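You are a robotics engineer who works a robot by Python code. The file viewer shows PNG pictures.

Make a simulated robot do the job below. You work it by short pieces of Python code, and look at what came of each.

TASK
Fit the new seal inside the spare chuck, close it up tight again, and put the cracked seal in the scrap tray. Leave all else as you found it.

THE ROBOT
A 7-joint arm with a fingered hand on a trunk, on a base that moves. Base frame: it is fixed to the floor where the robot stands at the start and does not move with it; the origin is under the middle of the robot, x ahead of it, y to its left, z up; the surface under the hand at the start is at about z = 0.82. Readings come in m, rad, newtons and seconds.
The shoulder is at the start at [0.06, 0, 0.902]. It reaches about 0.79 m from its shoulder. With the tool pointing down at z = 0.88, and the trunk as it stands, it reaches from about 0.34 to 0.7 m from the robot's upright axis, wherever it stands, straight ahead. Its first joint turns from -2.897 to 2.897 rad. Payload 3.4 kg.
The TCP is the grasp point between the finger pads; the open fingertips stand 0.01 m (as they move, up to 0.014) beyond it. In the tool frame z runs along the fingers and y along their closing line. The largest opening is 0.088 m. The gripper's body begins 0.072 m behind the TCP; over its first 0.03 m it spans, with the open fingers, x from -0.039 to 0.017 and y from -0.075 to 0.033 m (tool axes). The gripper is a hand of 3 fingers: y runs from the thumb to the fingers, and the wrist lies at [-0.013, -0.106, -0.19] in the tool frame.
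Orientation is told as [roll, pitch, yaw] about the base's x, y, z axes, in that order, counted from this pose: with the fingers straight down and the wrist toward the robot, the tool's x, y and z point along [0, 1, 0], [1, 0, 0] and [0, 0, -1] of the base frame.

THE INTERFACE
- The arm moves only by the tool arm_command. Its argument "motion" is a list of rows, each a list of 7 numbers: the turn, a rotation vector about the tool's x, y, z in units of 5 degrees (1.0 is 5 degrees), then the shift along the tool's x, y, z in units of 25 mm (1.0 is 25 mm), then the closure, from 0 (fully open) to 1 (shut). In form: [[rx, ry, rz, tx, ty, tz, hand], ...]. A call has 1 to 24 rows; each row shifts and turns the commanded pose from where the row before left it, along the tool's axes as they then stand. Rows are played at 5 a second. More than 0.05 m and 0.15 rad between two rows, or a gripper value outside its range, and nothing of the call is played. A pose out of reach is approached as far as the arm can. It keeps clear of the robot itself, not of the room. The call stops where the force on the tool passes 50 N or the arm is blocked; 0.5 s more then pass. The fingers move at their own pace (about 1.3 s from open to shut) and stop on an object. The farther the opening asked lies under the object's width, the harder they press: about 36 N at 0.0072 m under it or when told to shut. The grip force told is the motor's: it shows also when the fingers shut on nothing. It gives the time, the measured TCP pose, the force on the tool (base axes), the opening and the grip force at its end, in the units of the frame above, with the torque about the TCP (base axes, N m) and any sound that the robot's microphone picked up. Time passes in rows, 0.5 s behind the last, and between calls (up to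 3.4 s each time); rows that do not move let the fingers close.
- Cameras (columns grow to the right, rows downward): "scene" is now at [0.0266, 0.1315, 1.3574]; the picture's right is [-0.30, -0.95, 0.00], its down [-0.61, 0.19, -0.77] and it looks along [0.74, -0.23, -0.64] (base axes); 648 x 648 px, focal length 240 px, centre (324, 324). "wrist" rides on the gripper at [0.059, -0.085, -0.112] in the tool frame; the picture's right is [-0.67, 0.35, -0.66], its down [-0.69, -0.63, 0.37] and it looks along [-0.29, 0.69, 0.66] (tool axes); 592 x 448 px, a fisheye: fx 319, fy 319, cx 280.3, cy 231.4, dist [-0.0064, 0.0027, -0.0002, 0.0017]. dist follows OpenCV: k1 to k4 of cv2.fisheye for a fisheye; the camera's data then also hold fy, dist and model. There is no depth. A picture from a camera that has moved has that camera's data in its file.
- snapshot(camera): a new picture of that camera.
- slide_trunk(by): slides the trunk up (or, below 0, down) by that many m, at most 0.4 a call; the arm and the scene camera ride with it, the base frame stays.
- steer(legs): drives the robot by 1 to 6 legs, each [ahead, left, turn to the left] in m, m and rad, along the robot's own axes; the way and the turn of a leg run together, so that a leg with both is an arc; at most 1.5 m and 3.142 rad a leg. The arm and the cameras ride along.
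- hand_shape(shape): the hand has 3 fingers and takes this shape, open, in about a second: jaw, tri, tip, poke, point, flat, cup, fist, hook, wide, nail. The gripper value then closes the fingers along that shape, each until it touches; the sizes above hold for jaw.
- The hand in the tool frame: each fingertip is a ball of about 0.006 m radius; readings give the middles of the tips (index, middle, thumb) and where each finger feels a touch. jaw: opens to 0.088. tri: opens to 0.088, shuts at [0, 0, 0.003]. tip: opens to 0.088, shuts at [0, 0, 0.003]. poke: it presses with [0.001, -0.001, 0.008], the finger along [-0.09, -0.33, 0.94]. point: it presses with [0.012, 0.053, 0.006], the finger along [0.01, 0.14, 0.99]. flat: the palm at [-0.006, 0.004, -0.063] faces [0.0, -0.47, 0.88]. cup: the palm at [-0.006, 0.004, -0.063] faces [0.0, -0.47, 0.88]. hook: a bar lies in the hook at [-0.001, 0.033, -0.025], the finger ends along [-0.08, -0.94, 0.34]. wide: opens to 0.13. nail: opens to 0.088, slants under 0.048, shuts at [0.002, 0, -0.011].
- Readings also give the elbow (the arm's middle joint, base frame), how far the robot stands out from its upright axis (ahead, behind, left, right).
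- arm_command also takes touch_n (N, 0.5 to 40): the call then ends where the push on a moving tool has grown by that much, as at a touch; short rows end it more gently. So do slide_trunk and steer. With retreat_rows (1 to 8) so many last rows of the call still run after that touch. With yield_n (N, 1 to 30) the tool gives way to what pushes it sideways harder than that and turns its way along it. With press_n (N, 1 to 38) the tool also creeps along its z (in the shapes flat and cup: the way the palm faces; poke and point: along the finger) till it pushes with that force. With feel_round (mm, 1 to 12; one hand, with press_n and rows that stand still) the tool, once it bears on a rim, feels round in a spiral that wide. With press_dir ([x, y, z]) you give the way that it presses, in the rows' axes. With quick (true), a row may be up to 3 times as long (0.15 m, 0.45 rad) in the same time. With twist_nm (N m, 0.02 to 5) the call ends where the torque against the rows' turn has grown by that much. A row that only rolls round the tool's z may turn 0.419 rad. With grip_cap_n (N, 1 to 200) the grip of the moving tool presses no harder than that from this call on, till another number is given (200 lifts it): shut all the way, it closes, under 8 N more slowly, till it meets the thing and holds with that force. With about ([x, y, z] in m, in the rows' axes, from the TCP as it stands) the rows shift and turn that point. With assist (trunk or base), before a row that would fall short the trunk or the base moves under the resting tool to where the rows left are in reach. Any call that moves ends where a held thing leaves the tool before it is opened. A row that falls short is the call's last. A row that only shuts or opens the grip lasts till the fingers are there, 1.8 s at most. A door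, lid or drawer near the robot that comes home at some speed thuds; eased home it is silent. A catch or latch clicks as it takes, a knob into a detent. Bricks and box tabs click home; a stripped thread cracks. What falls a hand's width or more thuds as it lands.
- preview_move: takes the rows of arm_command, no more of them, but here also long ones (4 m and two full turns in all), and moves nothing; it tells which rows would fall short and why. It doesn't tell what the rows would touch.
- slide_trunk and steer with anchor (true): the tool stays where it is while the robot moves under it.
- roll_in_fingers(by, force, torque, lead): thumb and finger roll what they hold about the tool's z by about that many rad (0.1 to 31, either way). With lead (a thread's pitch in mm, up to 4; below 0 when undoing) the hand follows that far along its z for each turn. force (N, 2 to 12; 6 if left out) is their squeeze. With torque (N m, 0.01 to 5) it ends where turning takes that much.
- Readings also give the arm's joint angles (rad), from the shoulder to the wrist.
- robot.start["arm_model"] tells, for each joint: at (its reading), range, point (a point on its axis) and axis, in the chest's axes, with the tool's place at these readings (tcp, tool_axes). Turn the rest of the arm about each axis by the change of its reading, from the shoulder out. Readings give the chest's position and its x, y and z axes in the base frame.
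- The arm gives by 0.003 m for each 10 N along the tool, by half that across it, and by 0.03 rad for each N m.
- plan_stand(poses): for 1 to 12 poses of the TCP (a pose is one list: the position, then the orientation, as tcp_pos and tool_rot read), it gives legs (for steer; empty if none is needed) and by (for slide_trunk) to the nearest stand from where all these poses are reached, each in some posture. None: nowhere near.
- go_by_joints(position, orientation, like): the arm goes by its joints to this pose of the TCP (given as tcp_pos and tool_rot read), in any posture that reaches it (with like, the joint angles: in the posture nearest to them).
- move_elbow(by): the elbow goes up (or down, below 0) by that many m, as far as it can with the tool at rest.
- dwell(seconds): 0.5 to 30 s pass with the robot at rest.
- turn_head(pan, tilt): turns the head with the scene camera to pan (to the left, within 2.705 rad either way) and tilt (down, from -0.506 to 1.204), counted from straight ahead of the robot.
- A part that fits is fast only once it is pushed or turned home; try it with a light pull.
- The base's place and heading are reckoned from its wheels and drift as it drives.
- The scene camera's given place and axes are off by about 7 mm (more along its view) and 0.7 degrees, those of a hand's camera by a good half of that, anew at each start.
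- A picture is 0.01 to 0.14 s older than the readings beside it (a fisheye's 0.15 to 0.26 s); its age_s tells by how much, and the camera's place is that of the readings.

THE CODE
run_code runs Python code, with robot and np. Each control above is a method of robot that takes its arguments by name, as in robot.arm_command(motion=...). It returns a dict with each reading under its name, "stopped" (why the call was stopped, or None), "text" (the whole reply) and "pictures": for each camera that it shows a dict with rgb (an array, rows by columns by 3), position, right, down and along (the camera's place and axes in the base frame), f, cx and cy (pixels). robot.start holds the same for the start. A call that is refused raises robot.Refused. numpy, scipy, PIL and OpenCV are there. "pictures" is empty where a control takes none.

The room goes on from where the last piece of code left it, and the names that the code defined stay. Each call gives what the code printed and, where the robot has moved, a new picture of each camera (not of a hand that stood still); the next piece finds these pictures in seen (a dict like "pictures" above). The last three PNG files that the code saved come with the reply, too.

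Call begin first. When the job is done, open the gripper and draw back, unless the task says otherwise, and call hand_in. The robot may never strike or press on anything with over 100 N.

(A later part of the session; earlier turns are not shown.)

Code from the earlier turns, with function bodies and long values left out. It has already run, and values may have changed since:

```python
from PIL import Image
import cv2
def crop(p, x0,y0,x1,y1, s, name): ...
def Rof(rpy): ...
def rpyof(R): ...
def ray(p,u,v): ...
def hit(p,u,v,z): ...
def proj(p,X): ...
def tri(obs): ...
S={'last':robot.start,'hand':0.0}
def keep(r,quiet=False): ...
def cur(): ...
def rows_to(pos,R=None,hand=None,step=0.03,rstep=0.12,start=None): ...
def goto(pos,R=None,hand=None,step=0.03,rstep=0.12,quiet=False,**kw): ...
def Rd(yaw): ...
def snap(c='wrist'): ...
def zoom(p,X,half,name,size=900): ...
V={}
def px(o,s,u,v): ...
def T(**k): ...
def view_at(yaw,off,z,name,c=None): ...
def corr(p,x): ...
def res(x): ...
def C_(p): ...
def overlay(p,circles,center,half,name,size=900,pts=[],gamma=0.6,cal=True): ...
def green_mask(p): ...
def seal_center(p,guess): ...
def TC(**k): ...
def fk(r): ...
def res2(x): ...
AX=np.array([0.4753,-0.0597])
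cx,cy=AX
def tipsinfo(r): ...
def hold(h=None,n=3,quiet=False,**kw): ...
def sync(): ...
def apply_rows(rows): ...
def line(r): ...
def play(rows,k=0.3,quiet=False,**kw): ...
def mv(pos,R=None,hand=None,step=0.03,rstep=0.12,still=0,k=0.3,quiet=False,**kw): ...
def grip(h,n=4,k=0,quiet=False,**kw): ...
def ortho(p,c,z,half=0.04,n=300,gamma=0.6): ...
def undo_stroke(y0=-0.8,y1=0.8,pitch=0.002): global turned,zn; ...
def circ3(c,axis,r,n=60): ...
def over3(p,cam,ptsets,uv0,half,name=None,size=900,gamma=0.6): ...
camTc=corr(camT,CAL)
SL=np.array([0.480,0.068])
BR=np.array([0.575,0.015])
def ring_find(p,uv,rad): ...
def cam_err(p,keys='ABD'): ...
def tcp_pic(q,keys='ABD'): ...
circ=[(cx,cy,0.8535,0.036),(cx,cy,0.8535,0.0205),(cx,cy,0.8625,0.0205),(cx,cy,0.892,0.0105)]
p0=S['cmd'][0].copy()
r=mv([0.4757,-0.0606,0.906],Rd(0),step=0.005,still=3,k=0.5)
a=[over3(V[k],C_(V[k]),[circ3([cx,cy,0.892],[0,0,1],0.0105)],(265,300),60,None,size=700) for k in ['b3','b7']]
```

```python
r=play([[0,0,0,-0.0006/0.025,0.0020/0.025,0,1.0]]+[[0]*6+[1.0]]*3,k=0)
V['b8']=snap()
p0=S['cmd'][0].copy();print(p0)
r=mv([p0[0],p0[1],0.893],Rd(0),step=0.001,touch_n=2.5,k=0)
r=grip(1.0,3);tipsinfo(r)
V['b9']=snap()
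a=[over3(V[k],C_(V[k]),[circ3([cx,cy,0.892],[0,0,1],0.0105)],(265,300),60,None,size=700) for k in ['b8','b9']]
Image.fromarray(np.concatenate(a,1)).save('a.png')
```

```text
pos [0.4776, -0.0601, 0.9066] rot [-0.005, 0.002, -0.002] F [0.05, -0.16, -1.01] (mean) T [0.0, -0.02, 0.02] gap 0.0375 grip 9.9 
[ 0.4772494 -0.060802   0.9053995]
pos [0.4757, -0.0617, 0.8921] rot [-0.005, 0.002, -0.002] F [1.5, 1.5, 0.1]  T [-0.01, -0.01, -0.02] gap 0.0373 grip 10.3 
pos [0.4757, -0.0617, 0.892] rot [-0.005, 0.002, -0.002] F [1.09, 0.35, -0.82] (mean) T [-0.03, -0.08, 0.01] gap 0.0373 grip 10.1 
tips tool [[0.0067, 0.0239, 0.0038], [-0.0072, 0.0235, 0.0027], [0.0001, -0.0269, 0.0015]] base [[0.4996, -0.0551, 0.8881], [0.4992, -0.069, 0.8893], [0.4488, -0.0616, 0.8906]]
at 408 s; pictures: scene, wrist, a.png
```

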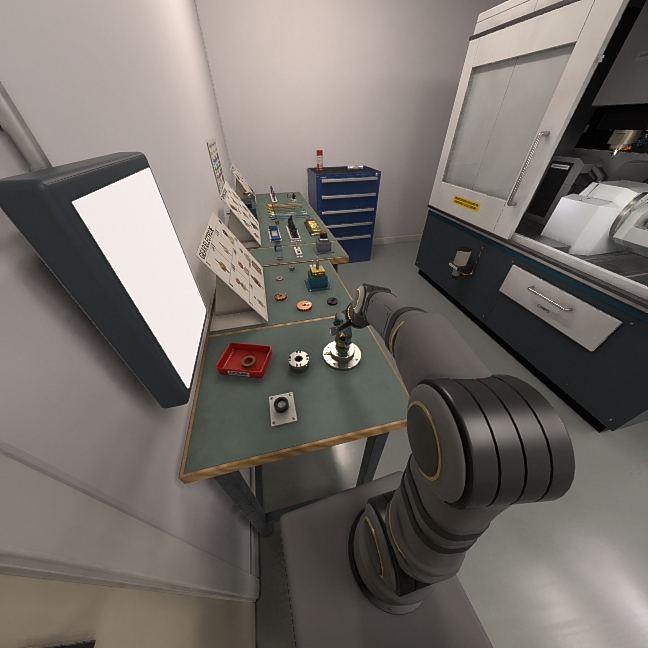

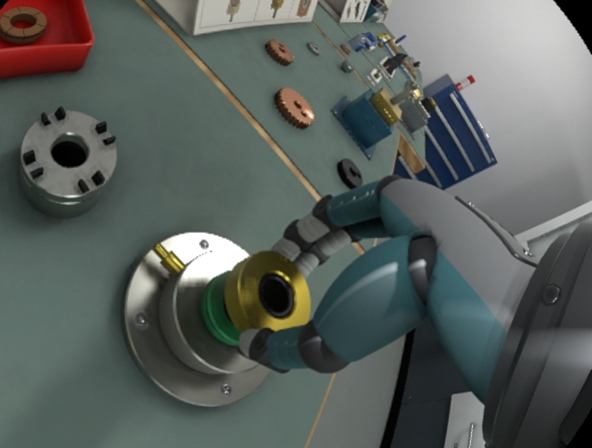

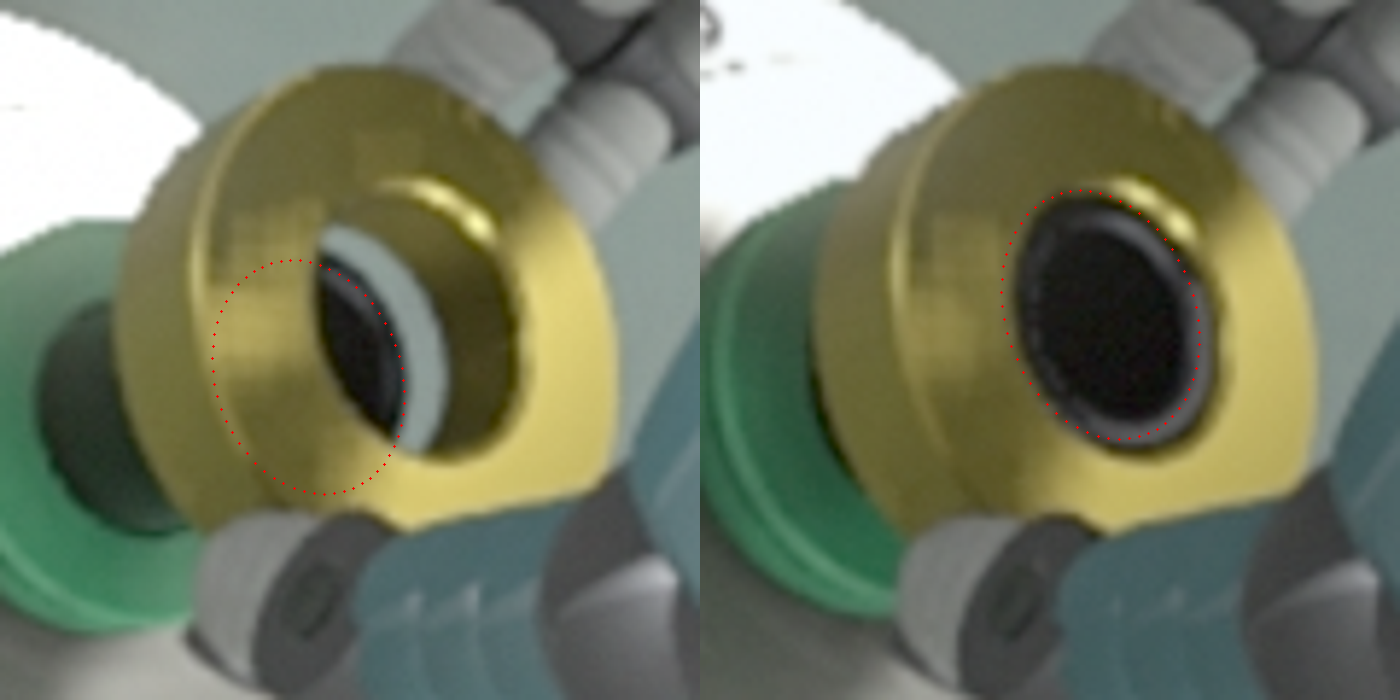

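```python
p0=S['cmd'][0].copy()
r=mv([p0[0],p0[1]+0.0003,0.879],Rd(0),step=0.003,touch_n=5,k=0,still=2)
r=mv([p0[0],p0[1]+0.0003,0.868],Rd(0),step=0.001,touch_n=4,k=0)
r=grip(1.0,3);tipsinfo(r)
if r['tcp_pos'][2]<0.875:
    grip(0.33,5,quiet=True)
    r=mv([0.4757,-0.0605,0.93],Rd(0),step=0.012,quiet=True)
    r=mv([0.47,-0.15,0.94],Rd(0),quiet=True)
    r=mv([0.47,-0.15,0.905],Rof([0,-0.55,0]),still=3);V['t5']=snap()
    a=[overlay(V[k],circ,[cx,cy,0.868],65,None,size=700) for k in ['t2','t5']]
    Image.fromarray(np.concatenate(a,1)).save('a.png')
```

```text
pos [0.4765, -0.06, 0.8789] rot [0.003, -0.003, -0.001] F [0.66, -2.83, -0.18] (mean) T [-0.04, -0.02, 0.02] gap 0.0375 grip 9.6 
pos [0.4767, -0.0621, 0.8747] rot [0.003, -0.003, -0.001] F [1.1, -1.5, 0.4]  T [0.0, -0.06, -0.03] gap 0.0375 grip 10.2 STOP stopped in row 9: the force on the tool changed by as much as was asked; the commanded pose now lies on the row's line, as far along as the tool got
pos [0.4767, -0.0621, 0.8746] rot [0.003, -0.003, -0.001] F [1.47, -1.41, 0.39] (mean) T [-0.03, -0.02, 0.01] gap 0.0375 grip 10.0 
tips tool [[0.0067, 0.0239, 0.0038], [-0.0072, 0.0235, 0.0027], [0.0001, -0.0269, 0.0015]] base [[0.5006, -0.0554, 0.8709], [0.5002, -0.0693, 0.8719], [0.4498, -0.062, 0.873]]
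pos [0.4689, -0.1505, 0.9044] rot [0.006, -0.547, -0.008] F [-0.05, 0.09, 0.0] (mean) T [-0.03, -0.03, 0.0] gap 0.0586 grip 0.1
at 419 s; pictures: scene, wrist, a.png
```

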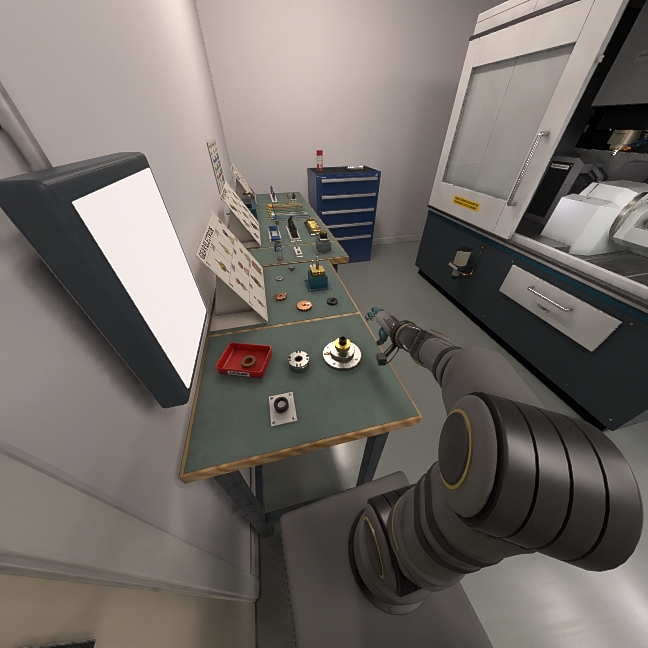

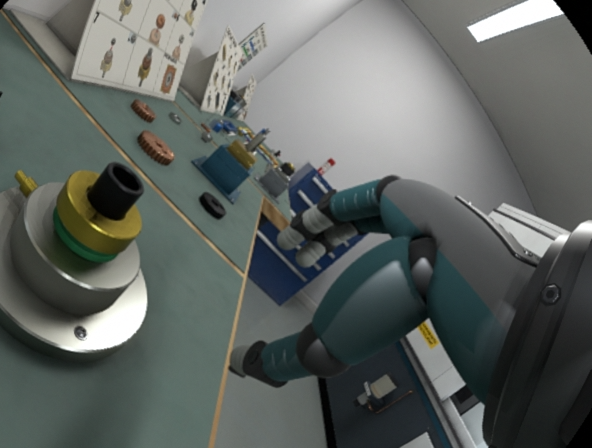

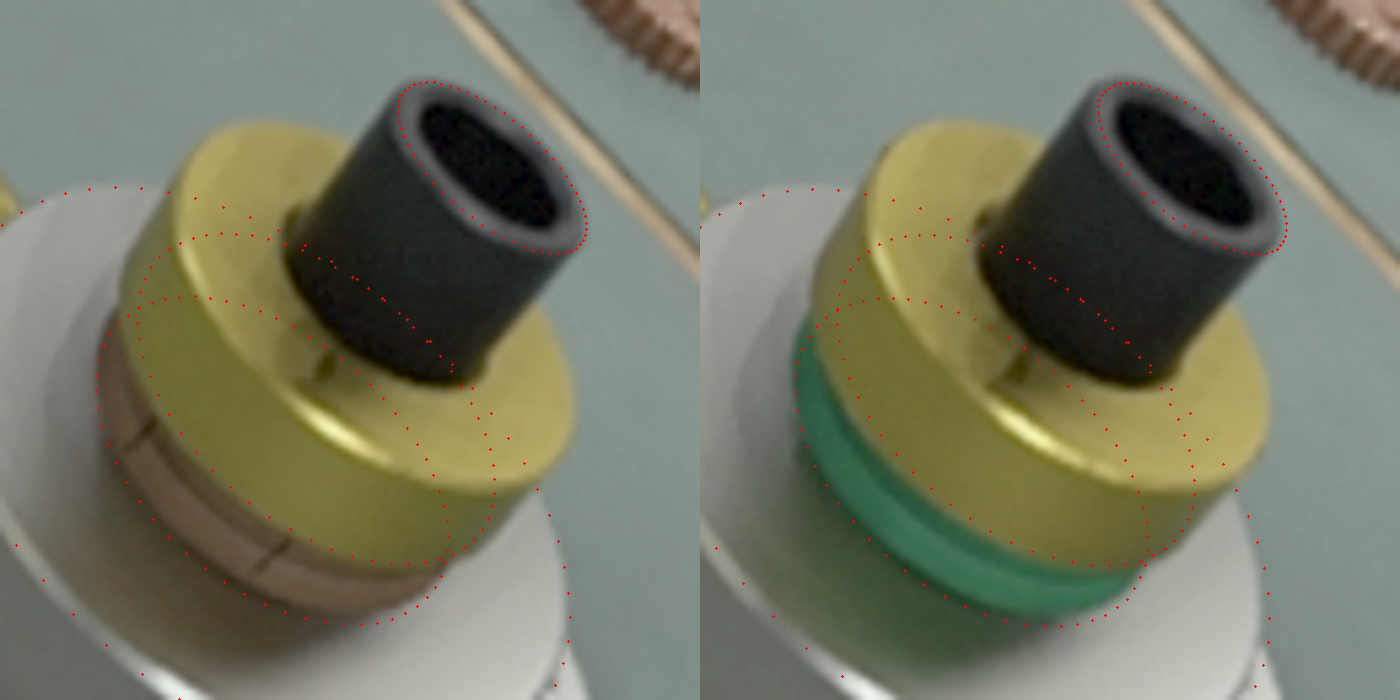

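```python
r=mv([0.48,-0.15,0.945],Rd(0),hand=0.05,quiet=True)
r=mv([0.49,0.0,0.94],Rd(0),still=3)
V['v1']=snap()
r=mv([*SL,0.93],Rd(0.63),quiet=True)
r=mv([*SL,0.885],Rd(0.63),step=0.02,still=3,k=0.5)
V['v2']=snap()
ts=[]
for k,c,z in [('a',AX,0.884),('v1',SL,0.851),('v2',SL,0.851)]:
    t=ortho(V[k],c,z,n=450); cv2.drawMarker(t,(225,225),(255,0,0));cv2.circle(t,(225,225),int(0.0285/0.08*450),(255,0,0),1); ts.append(t)
Image.fromarray(np.concatenate(ts,1)).save('a.png')
overlay(V['v2'],[(*SL,0.849,0.0285),(*SL,0.849,0.0115),(*SL,0.82,0.0285)],[*SL,0.84],80,'b.png');
```

```text
pos [0.4893, 0.0005, 0.9388] rot [0.0, 0.003, 0.001] F [-0.16, 0.2, -0.32] (mean) T [-0.01, -0.01, -0.02] gap 0.0807 grip 0.1 
pos [0.4793, 0.0691, 0.8838] rot [-0.003, 0.001, 0.631] F [0.08, -0.18, -0.18] (mean) T [0.01, 0.03, 0.03] gap 0.0807 grip 0.1 
b.png origin 150 232 scale 5.625
at 425 s; pictures: scene, wrist, a.png, b.png
```

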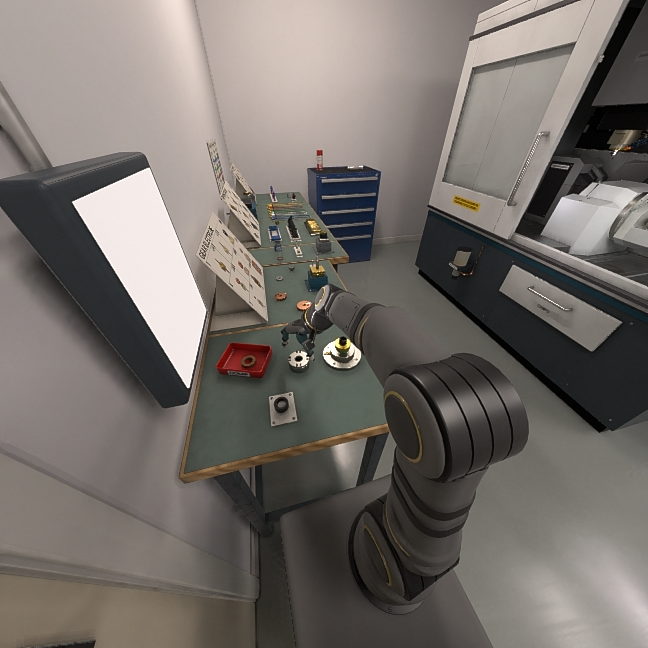

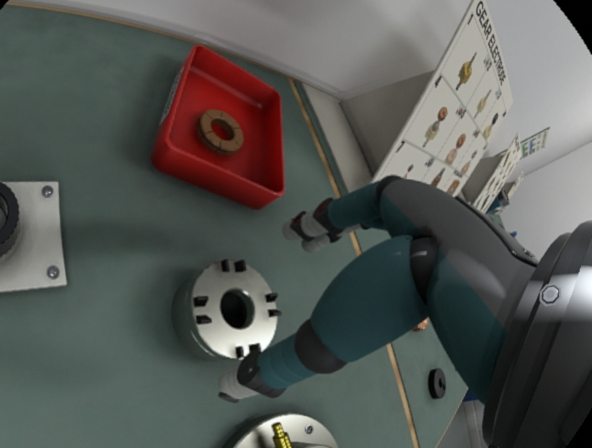

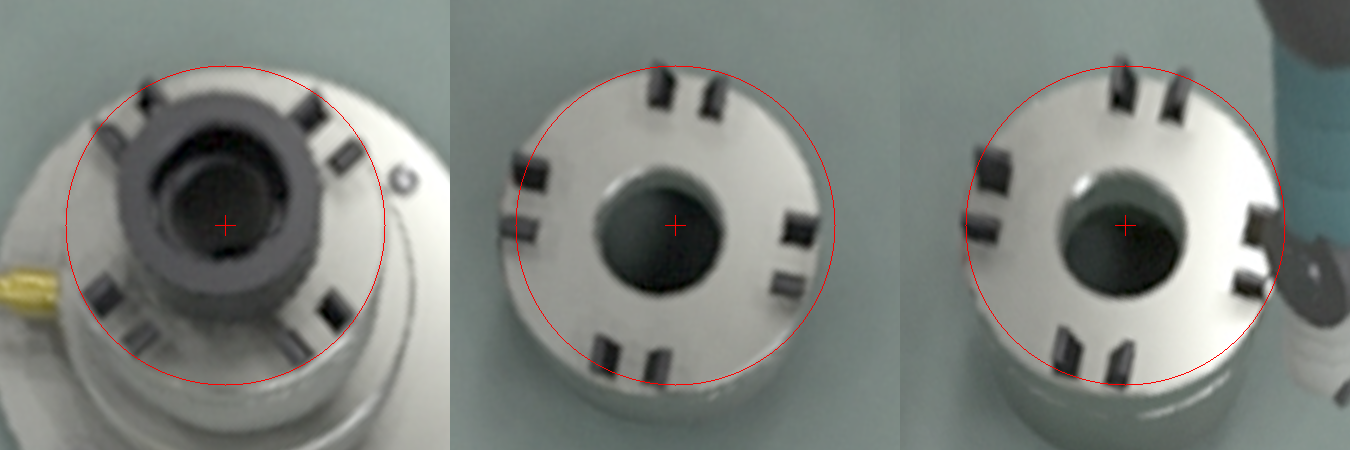

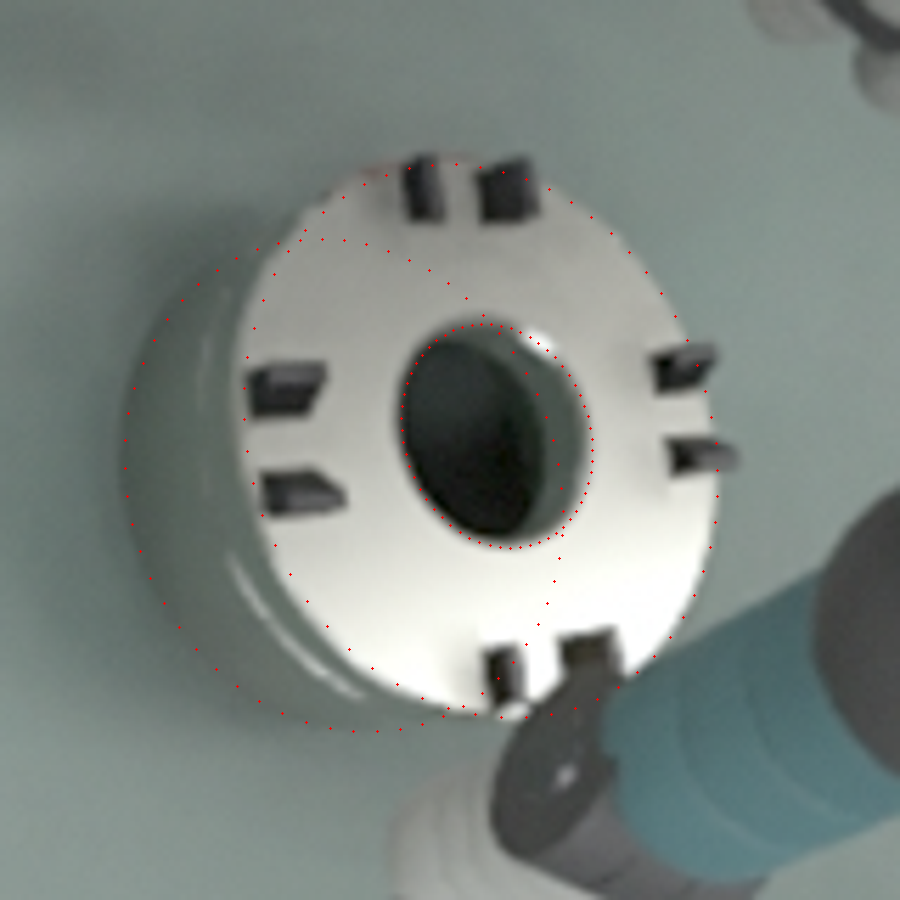

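```python
r=mv([0.4800,0.0686,0.842],Rd(0.63),step=0.005,touch_n=3,k=0.5,still=1)
r=grip(1.0,9,grip_cap_n=15);tipsinfo(r);print(r.get('touch'))
r=mv([0.4800,0.0686,0.935],Rd(0.63),step=0.012,quiet=True)
r=mv([0.4755,-0.0606,0.935],Rd(0),step=0.02,still=2,k=0.5)
r=mv([0.4755,-0.0606,0.920],Rd(0),step=0.005,still=3,k=0.5);tipsinfo(r)
V['v3']=snap();tcp_pic(V['v3'],'BD')
nc=np.array([0,0,-0.008])
a=[over3(V[k],camTc,[np.r_[circ3(nc,[0,0,1],0.0285),circ3(nc,[0,0,1],0.0115)],circ3(nc+[0,0,0.029],[0,0,1],0.0285)],(262,295),85,None,size=700) for k in ['s3','v3']]
Image.fromarray(np.concatenate(a,1)).save('a.png')
```

```text
pos [0.4805, 0.0692, 0.8422] rot [0.001, -0.007, 0.63] F [0.4, -0.7, 0.9]  T [0.0, 0.02, 0.0] gap 0.0807 grip 0.1 
pos [0.4805, 0.0689, 0.842] rot [0.001, -0.007, 0.632] F [-0.74, -0.71, 0.23] (mean) T [0.01, -0.02, 0.0] gap 0.0585 grip 15.0 
tips tool [[0.0069, 0.037, 0.0059], [-0.0082, 0.0318, 0.0028], [0.0, -0.0317, 0.0027]] base [[0.5063, 0.0964, 0.8364], [0.511, 0.0811, 0.8394], [0.4549, 0.0502, 0.8391]]
[[0.0068, 0.0295, -0.0052], [-0.0073, 0.0288, 0.0035], [0.0013, -0.0274, 0.0027]]
pos [0.4785, -0.0615, 0.9373] rot [0.0, 0.002, -0.004] F [0.09, -0.5, -2.94] (mean) T [0.0, -0.01, -0.02] gap 0.0577 grip 15.4 
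pos [0.4739, -0.0592, 0.9202] rot [0.0, 0.002, -0.004] F [-0.26, -0.07, -3.38] (mean) T [0.03, 0.0, 0.01] gap 0.0574 grip 15.2 
tips tool [[0.0069, 0.037, 0.0059], [-0.0079, 0.0334, 0.0037], [-0.0004, -0.031, 0.0026]] base [[0.5109, -0.0524, 0.9142], [0.5073, -0.0672, 0.9164], [0.4429, -0.0595, 0.9177]]
B [1.2 2. ] 0.4 [0.7 1.5]
D [1.  1.2] 1.05 [0.2 1.2]
tcp by picture [ 0.4744 -0.0583]
at 437 s; pictures: scene, wrist, a.png
```

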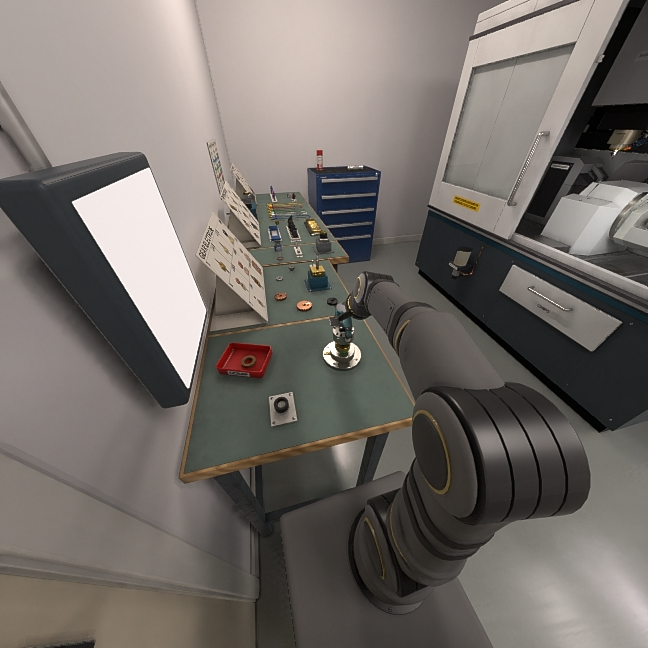

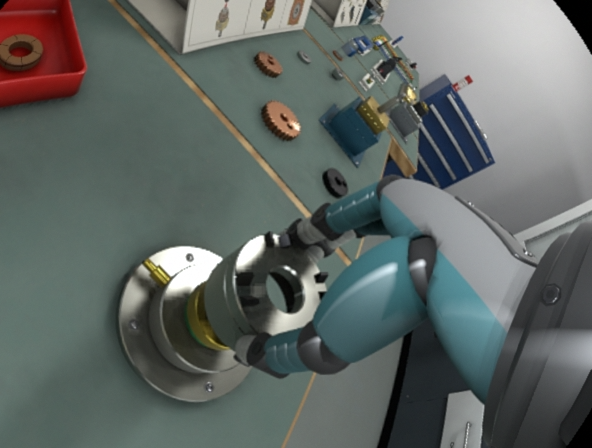

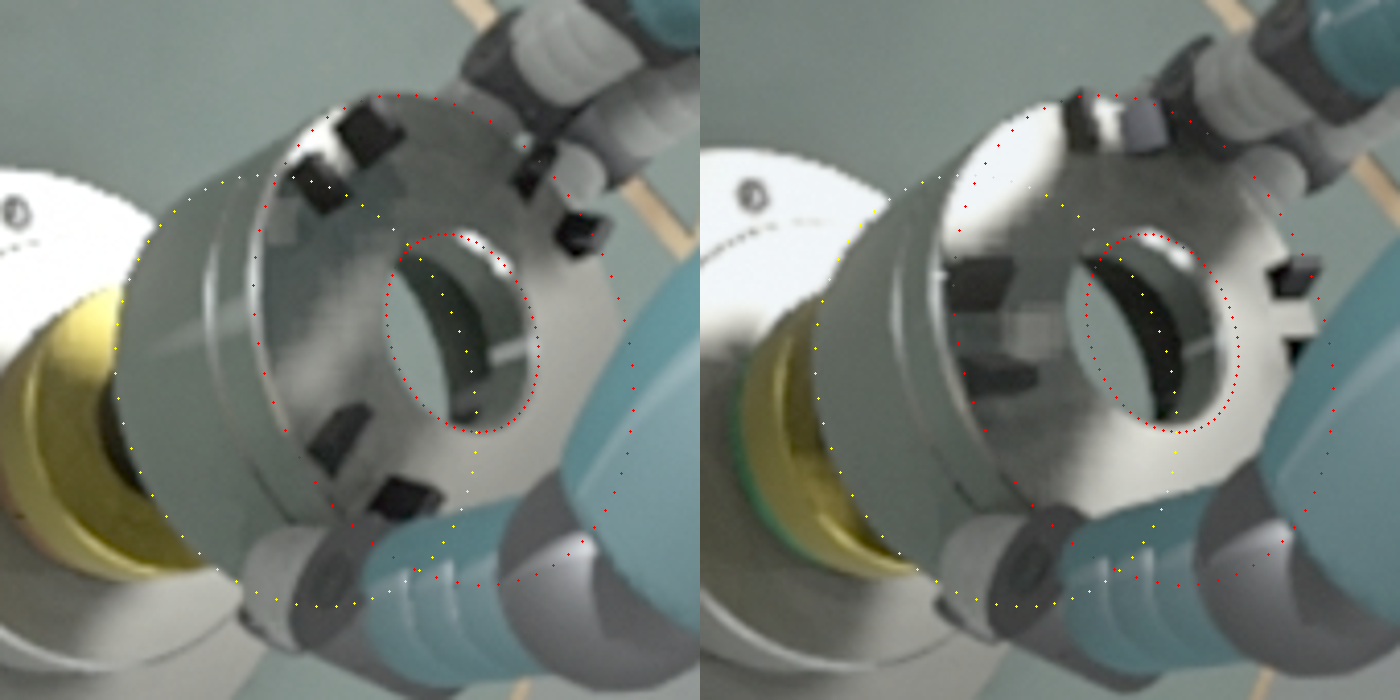

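```python
r=mv([0.4755,-0.0606,0.935],Rd(0),step=0.01,quiet=True)
r=mv([*SL,0.935],Rd(0),step=0.02,quiet=True)
r=mv([*SL,0.853],Rd(0),step=0.012,still=1,quiet=True)
r=mv([*SL,0.838],Rd(0),step=0.002,touch_n=5)
grip(0.1,5,quiet=True)
r=mv([*SL,0.875],Rd(0),step=0.012,still=3)
V['v4']=snap()
overlay(V['v4'],[(*SL,0.849,0.0285),(*SL,0.849,0.0115),(*SL,0.82,0.0285)],[*SL,0.84],80,'b.png');
```

```text
pos [0.4807, 0.0673, 0.8439] rot [-0.003, -0.006, -0.005] F [-1.8, -1.0, -0.6]  T [-0.01, -0.02, -0.04] gap 0.059 grip 15.2 STOP stopped in row 7: the force on the tool changed by as much as was asked; the commanded pose now lies on the row's line, as far along as the tool got
pos [0.4797, 0.0701, 0.8761] rot [-0.002, 0.004, 0.005] F [-0.37, 0.35, 0.37] (mean) T [-0.02, 0.0, -0.03] gap 0.0782 grip 0.1 
b.png origin 156 227 scale 5.625
at 447 s; pictures: scene, wrist, b.png
```

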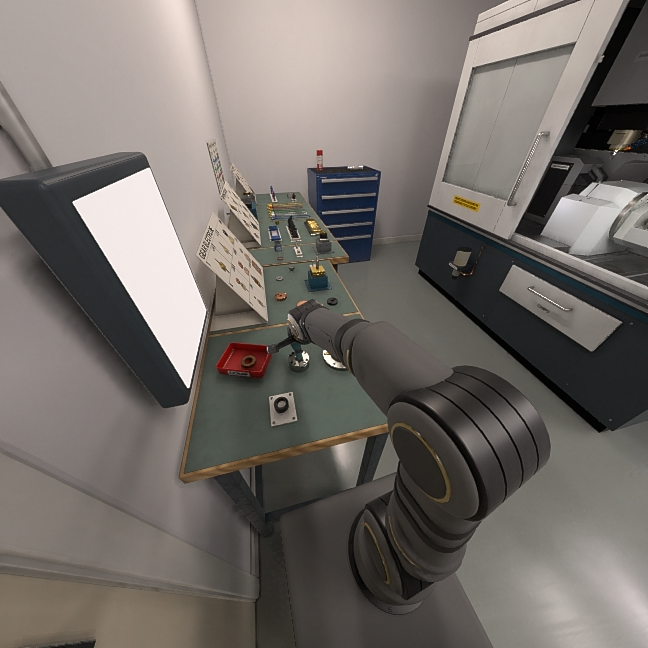

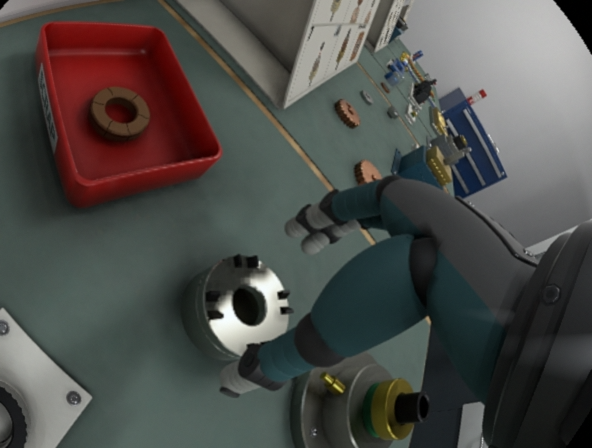

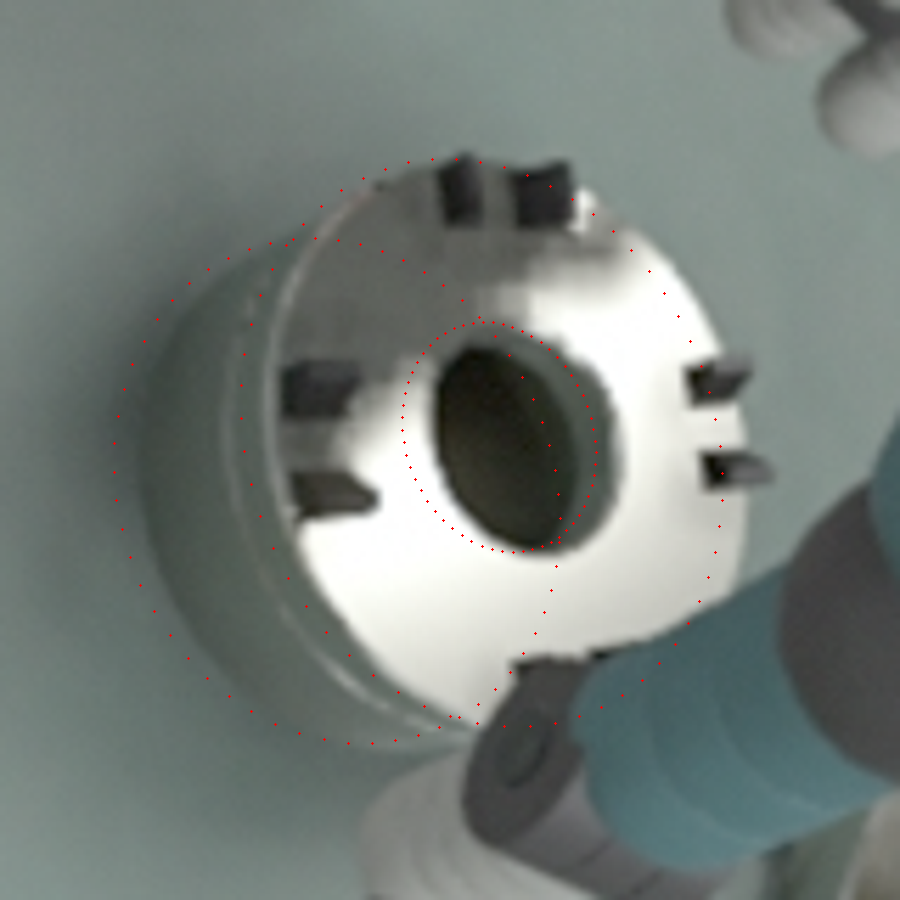

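```python
c=hit(C_(V['v4']),*px((156,227),5.625,528,442),0.8495);print(c)
SL2=c[:2]
r=mv([*SL2,0.856],Rd(0),step=0.01,k=0.5,still=1)
r=mv([*SL2,0.8445],Rd(0),step=0.004,touch_n=3,k=0.5,still=1)
r=grip(1.0,9,grip_cap_n=13);tipsinfo(r);print(r.get('touch'))
V['v5']=snap()
r=mv([*SL2,0.875],Rd(0),step=0.008,still=3);tipsinfo(r);print(r.get('touch'))
V['v6']=snap()
nc=np.array([0,0,-0.005])
a=[over3(V[k],camTc,[np.r_[circ3(nc,[0,0,1],0.0285),circ3(nc,[0,0,1],0.0115)],circ3(nc+[0,0,0.029],[0,0,1],0.0285)],(262,295),85,None,size=700) for k in ['v5','v6']]
Image.fromarray(np.concatenate(a,1)).save('a.png')
```

```text
[0.48109794 0.06554115 0.8495    ]
pos [0.4804, 0.0672, 0.8575] rot [0.005, 0.0, 0.005] F [-0.9, 1.0, 0.1]  T [0.03, -0.01, -0.01] gap 0.0782 grip 0.0 
pos [0.4798, 0.0653, 0.8445] rot [-0.001, 0.003, -0.002] F [0.5, 0.2, 0.1]  T [0.04, -0.01, 0.02] gap 0.0782 grip 0.1 
pos [0.4814, 0.0651, 0.8473] rot [0.0, 0.001, -0.002] F [0.73, -0.32, -0.1] (mean) T [0.0, -0.01, -0.04] gap 0.0505 grip 12.8 
tips tool [[0.0073, 0.0333, 0.0038], [-0.0074, 0.0317, 0.0032], [-0.0001, -0.0306, 0.0034]] base [[0.5147, 0.0723, 0.8435], [0.5131, 0.0576, 0.8441], [0.4508, 0.0651, 0.8439]]
[[0.0074, 0.029, 0.0032], [-0.0067, 0.0284, 0.0023], [-0.0003, -0.0278, 0.003]]
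pos [0.4819, 0.0662, 0.8753] rot [-0.001, 0.003, 0.0] F [-0.11, -0.02, -2.8] (mean) T [0.03, 0.01, 0.04] gap 0.0492 grip 13.6 
tips tool [[0.0069, 0.0337, 0.0044], [-0.0074, 0.0305, 0.0029], [0.001, -0.0317, 0.0015]] base [[0.5156, 0.0731, 0.8708], [0.5124, 0.0588, 0.8723], [0.4502, 0.0672, 0.8739]]
[[0.0074, 0.0285, 0.0044], [-0.0053, 0.0284, 0.0026], [0.0015, -0.0273, 0.0023]]
at 453 s; pictures: scene, wrist, a.png
```

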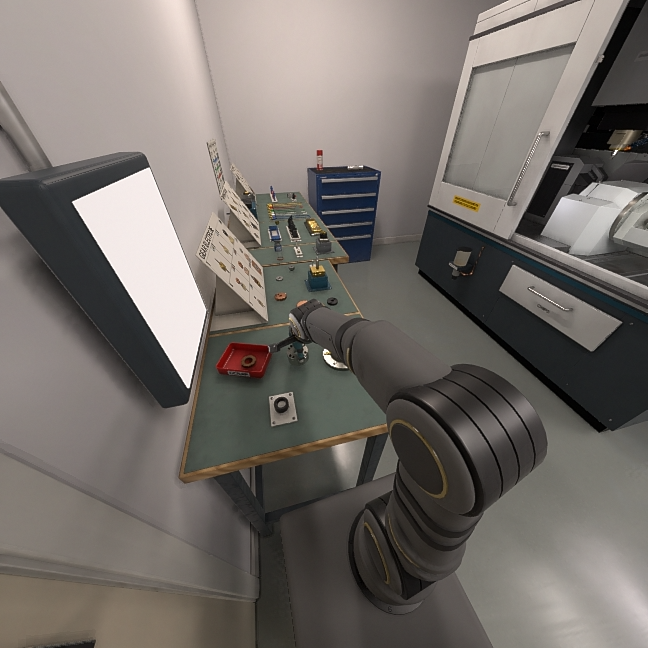

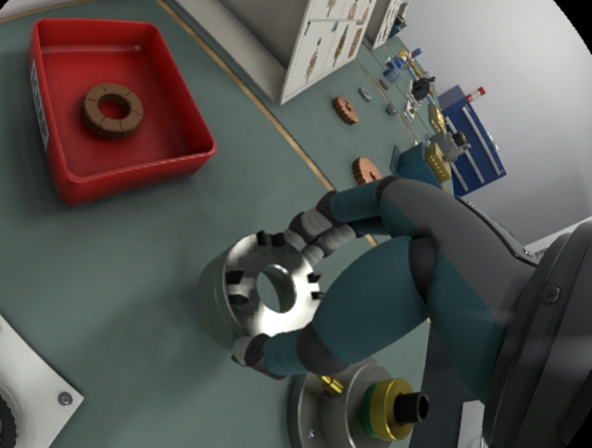

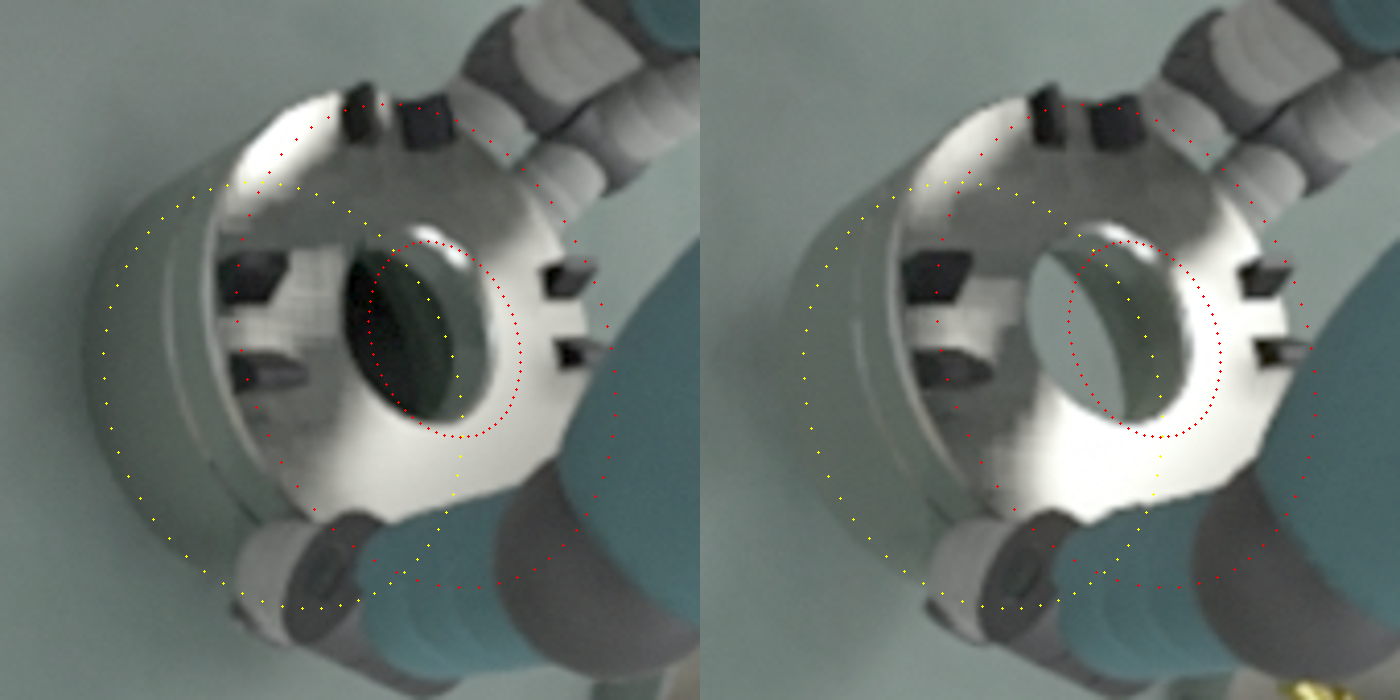

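```python
r=mv([*SL2,0.856],Rd(0),step=0.008,quiet=True,k=0)
r=mv([*SL2,0.841],Rd(0),step=0.002,touch_n=5)
grip(0.15,5,quiet=True)
r=mv([SL2[0],SL2[1]+0.0025,0.8425],Rd(0),step=0.003,still=3,k=0)
V['v7']=snap()
def show_sleeve(keys,z):
    nc=np.array([0,0,z])
    a=[over3(V[k],camTc,[np.r_[circ3(nc,[0,0,1],0.0285),circ3(nc,[0,0,1],0.0115)],circ3(nc+[0,0,0.029],[0,0,1],0.0285)],(262,295),85,None,size=700) for k in keys]
    Image.fromarray(np.concatenate(a,1)).save('a.png')
show_sleeve(['s5','v7'],-0.0075)
```

```text
pos [0.4817, 0.0643, 0.8456] rot [0.0, 0.001, -0.002] F [0.2, -1.9, -1.5]  T [-0.01, -0.02, -0.02] gap 0.0494 grip 13.0 STOP stopped in row 8: the force on the tool changed by as much as was asked; the commanded pose now lies on the row's line, as far along as the tool got
pos [0.4817, 0.0678, 0.8431] rot [0.0, 0.001, -0.002] F [-0.26, 0.18, 0.21] (mean) T [0.0, 0.03, -0.04] gap 0.0747 grip 0.0
at 460 s; pictures: scene, wrist, a.png
```

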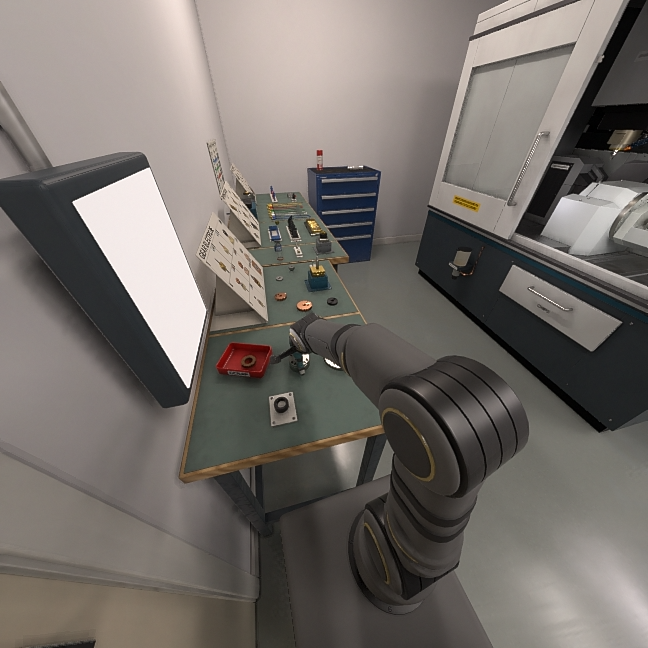

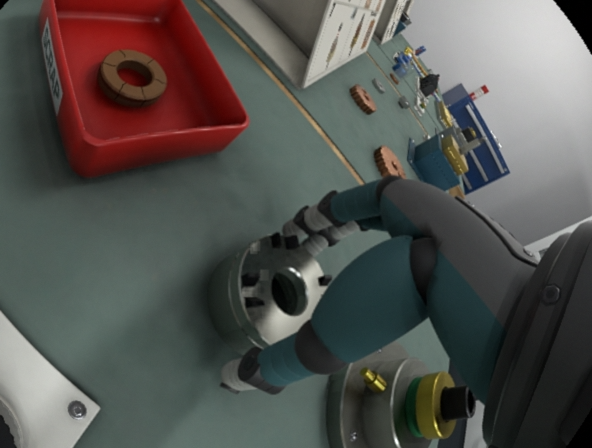

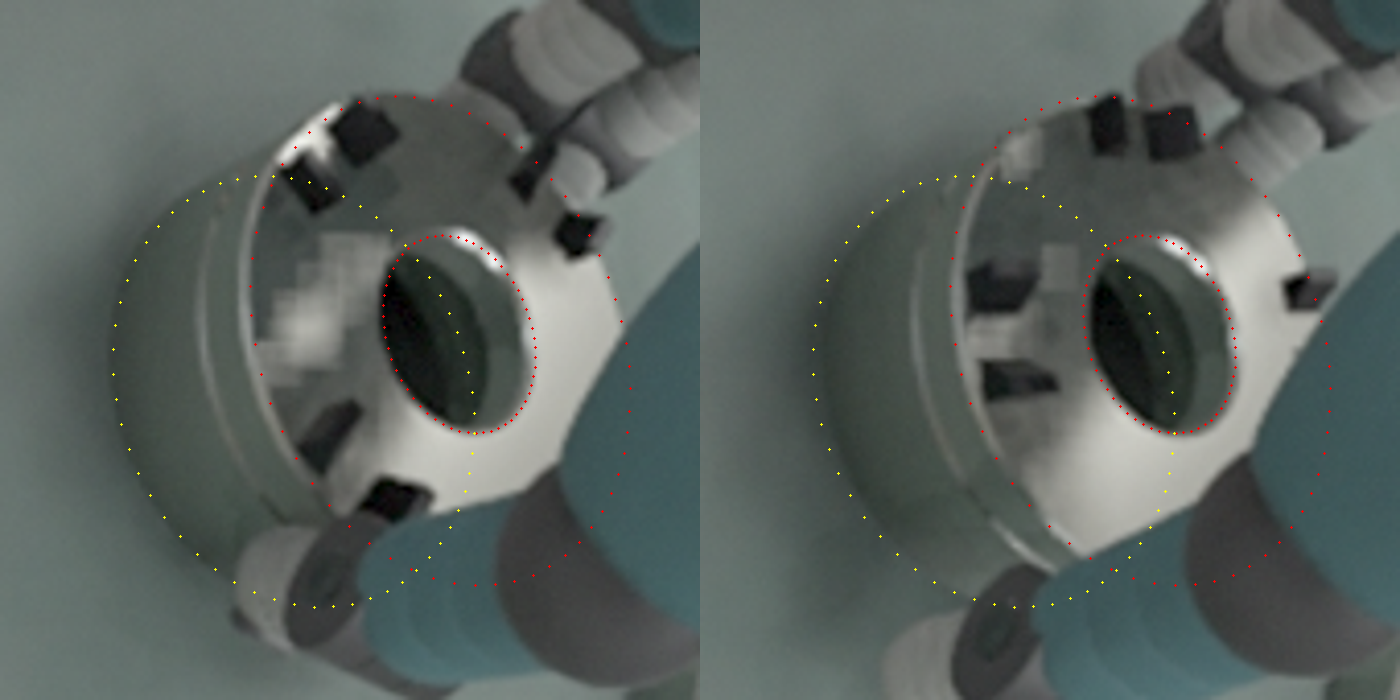

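```python
r=grip(1.0,9,grip_cap_n=15);tipsinfo(r);print(r.get('touch'))
V['v8']=snap()
p0=S['cmd'][0].copy()
r=mv(p0+[0,0,0.035],Rd(0),step=0.008,still=3);tipsinfo(r);print(r.get('touch'))
V['v9']=snap()
show_sleeve(['v8','v9'],-0.007)
```

```text
pos [0.4817, 0.0677, 0.8429] rot [-0.001, 0.003, 0.0] F [-0.01, 0.06, -0.04] (mean) T [-0.01, 0.03, 0.04] gap 0.049 grip 15.1 
tips tool [[0.0081, 0.0326, 0.0031], [-0.0079, 0.033, 0.0031], [0.0003, -0.0304, 0.0026]] base [[0.5143, 0.0758, 0.8397], [0.5147, 0.0598, 0.8397], [0.4513, 0.068, 0.8404]]
[[0.0061, 0.0303, 0.0036], [-0.0074, 0.0295, 0.0033], [0.0008, -0.0269, 0.0019]]
pos [0.4809, 0.0683, 0.8765] rot [0.0, 0.003, 0.0] F [-0.22, 0.52, -2.76] (mean) T [0.03, 0.03, 0.01] gap 0.049 grip 14.5 
tips tool [[0.0081, 0.0326, 0.0031], [-0.0079, 0.033, 0.0031], [-0.0014, -0.0308, 0.0023]] base [[0.5135, 0.0764, 0.8733], [0.5139, 0.0604, 0.8733], [0.4501, 0.0669, 0.8743]]
[[0.0059, 0.0295, 0.0032], [-0.007, 0.0303, 0.0028], [0.0, -0.0268, 0.002]]
at 464 s; pictures: scene, wrist, a.png
```

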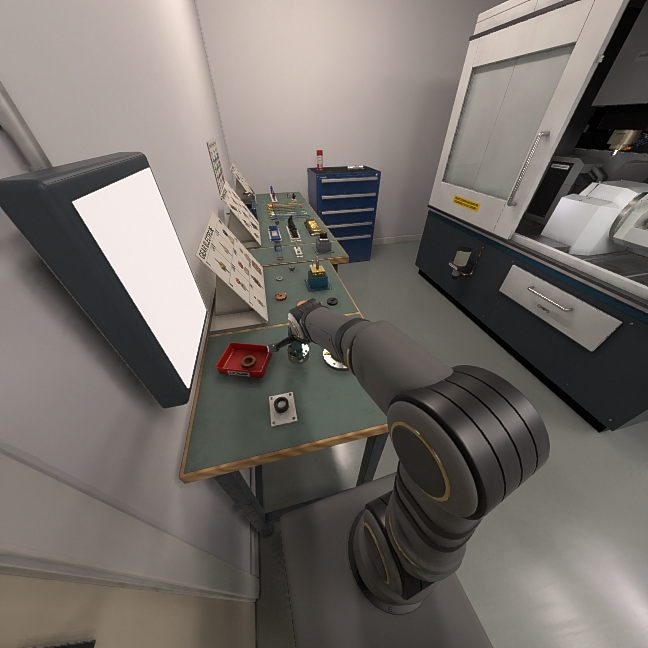

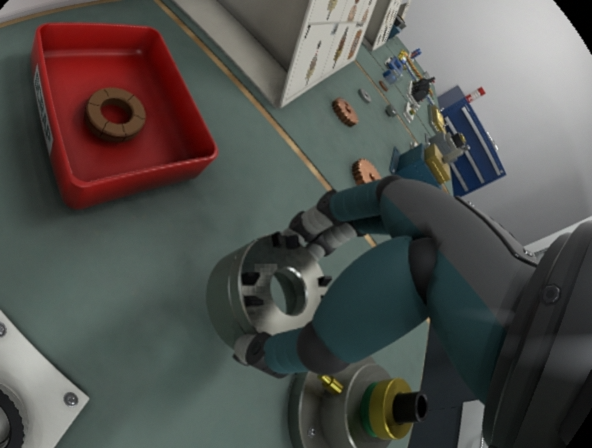

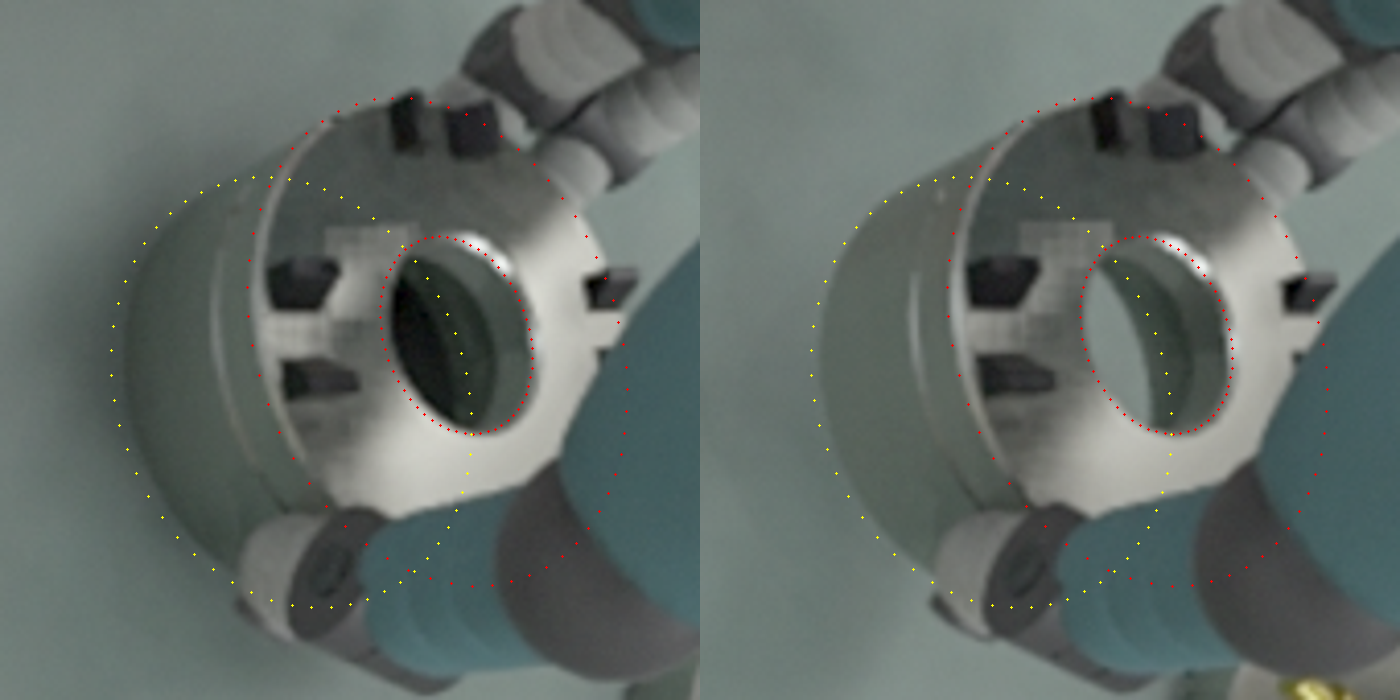

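```python
r=mv([0.48,0.066,0.935],Rd(0),step=0.015,quiet=True)
Q=[0.4746,-0.0602]
r=mv([*Q,0.935],Rd(0),step=0.02,still=2,k=0.3)
r=mv([*Q,0.918],Rd(0),step=0.005,still=3,k=0.3)
V['w0']=snap();tcp_pic(V['w0'],'BD')
r=mv([*Q,0.902],Rd(0),step=0.003,still=3,k=0.3,touch_n=3)
V['w1']=snap();tcp_pic(V['w1'],'BD')
if not r['stopped']:
    r=mv([*Q,0.885],Rd(0),step=0.001,k=0,touch_n=3.5)
    r=grip(1.0,3)
V['w2']=snap()
a=[over3(V[k],C_(V[k]),[circ3([cx,cy,0.892],[0,0,1],0.0105)],(262,295),85,None,size=700) for k in ['w1','w2']]
Image.fromarray(np.concatenate(a,1)).save('a.png')
```

```text
pos [0.4741, -0.0604, 0.9331] rot [-0.002, -0.006, 0.0] F [-0.02, -0.55, -3.01] (mean) T [0.02, 0.01, -0.02] gap 0.0498 grip 15.2 
pos [0.4758, -0.0592, 0.918] rot [-0.002, -0.006, 0.0] F [-0.13, 0.18, -3.23] (mean) T [0.03, 0.03, -0.01] gap 0.0509 grip 15.2 
B [2.5 1.8] 0.35 [0.1 2.3]
D [1.8 1. ] 1.11 [-0.4  1.5]
tcp by picture [ 0.4748 -0.0583]
pos [0.4738, -0.0601, 0.9009] rot [0.0, 0.003, 0.0] F [-0.12, -0.31, -2.74] (mean) T [0.03, 0.01, -0.01] gap 0.0502 grip 15.6 
B [2.8 1.5] 0.44 [-0.2  2.2]
D [2. 0.] 1.03 [-1.1  1.1]
tcp by picture [ 0.4743 -0.0585]
pos [0.4733, -0.0593, 0.8919] rot [0.002, 0.003, 0.0] F [0.6, 1.7, -1.2]  T [0.03, 0.0, 0.03] gap 0.0501 grip 15.1 STOP stopped in row 14: the force on the tool changed by as much as was asked; the commanded pose now lies on the row's line, as far along as the tool got
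pos [0.4734, -0.0594, 0.8921] rot [0.002, 0.001, 0.0] F [-0.45, 1.66, -1.66] (mean) T [0.03, 0.0, -0.01] gap 0.0504 grip 15.4
at 475 s; pictures: scene, wrist, a.png
```

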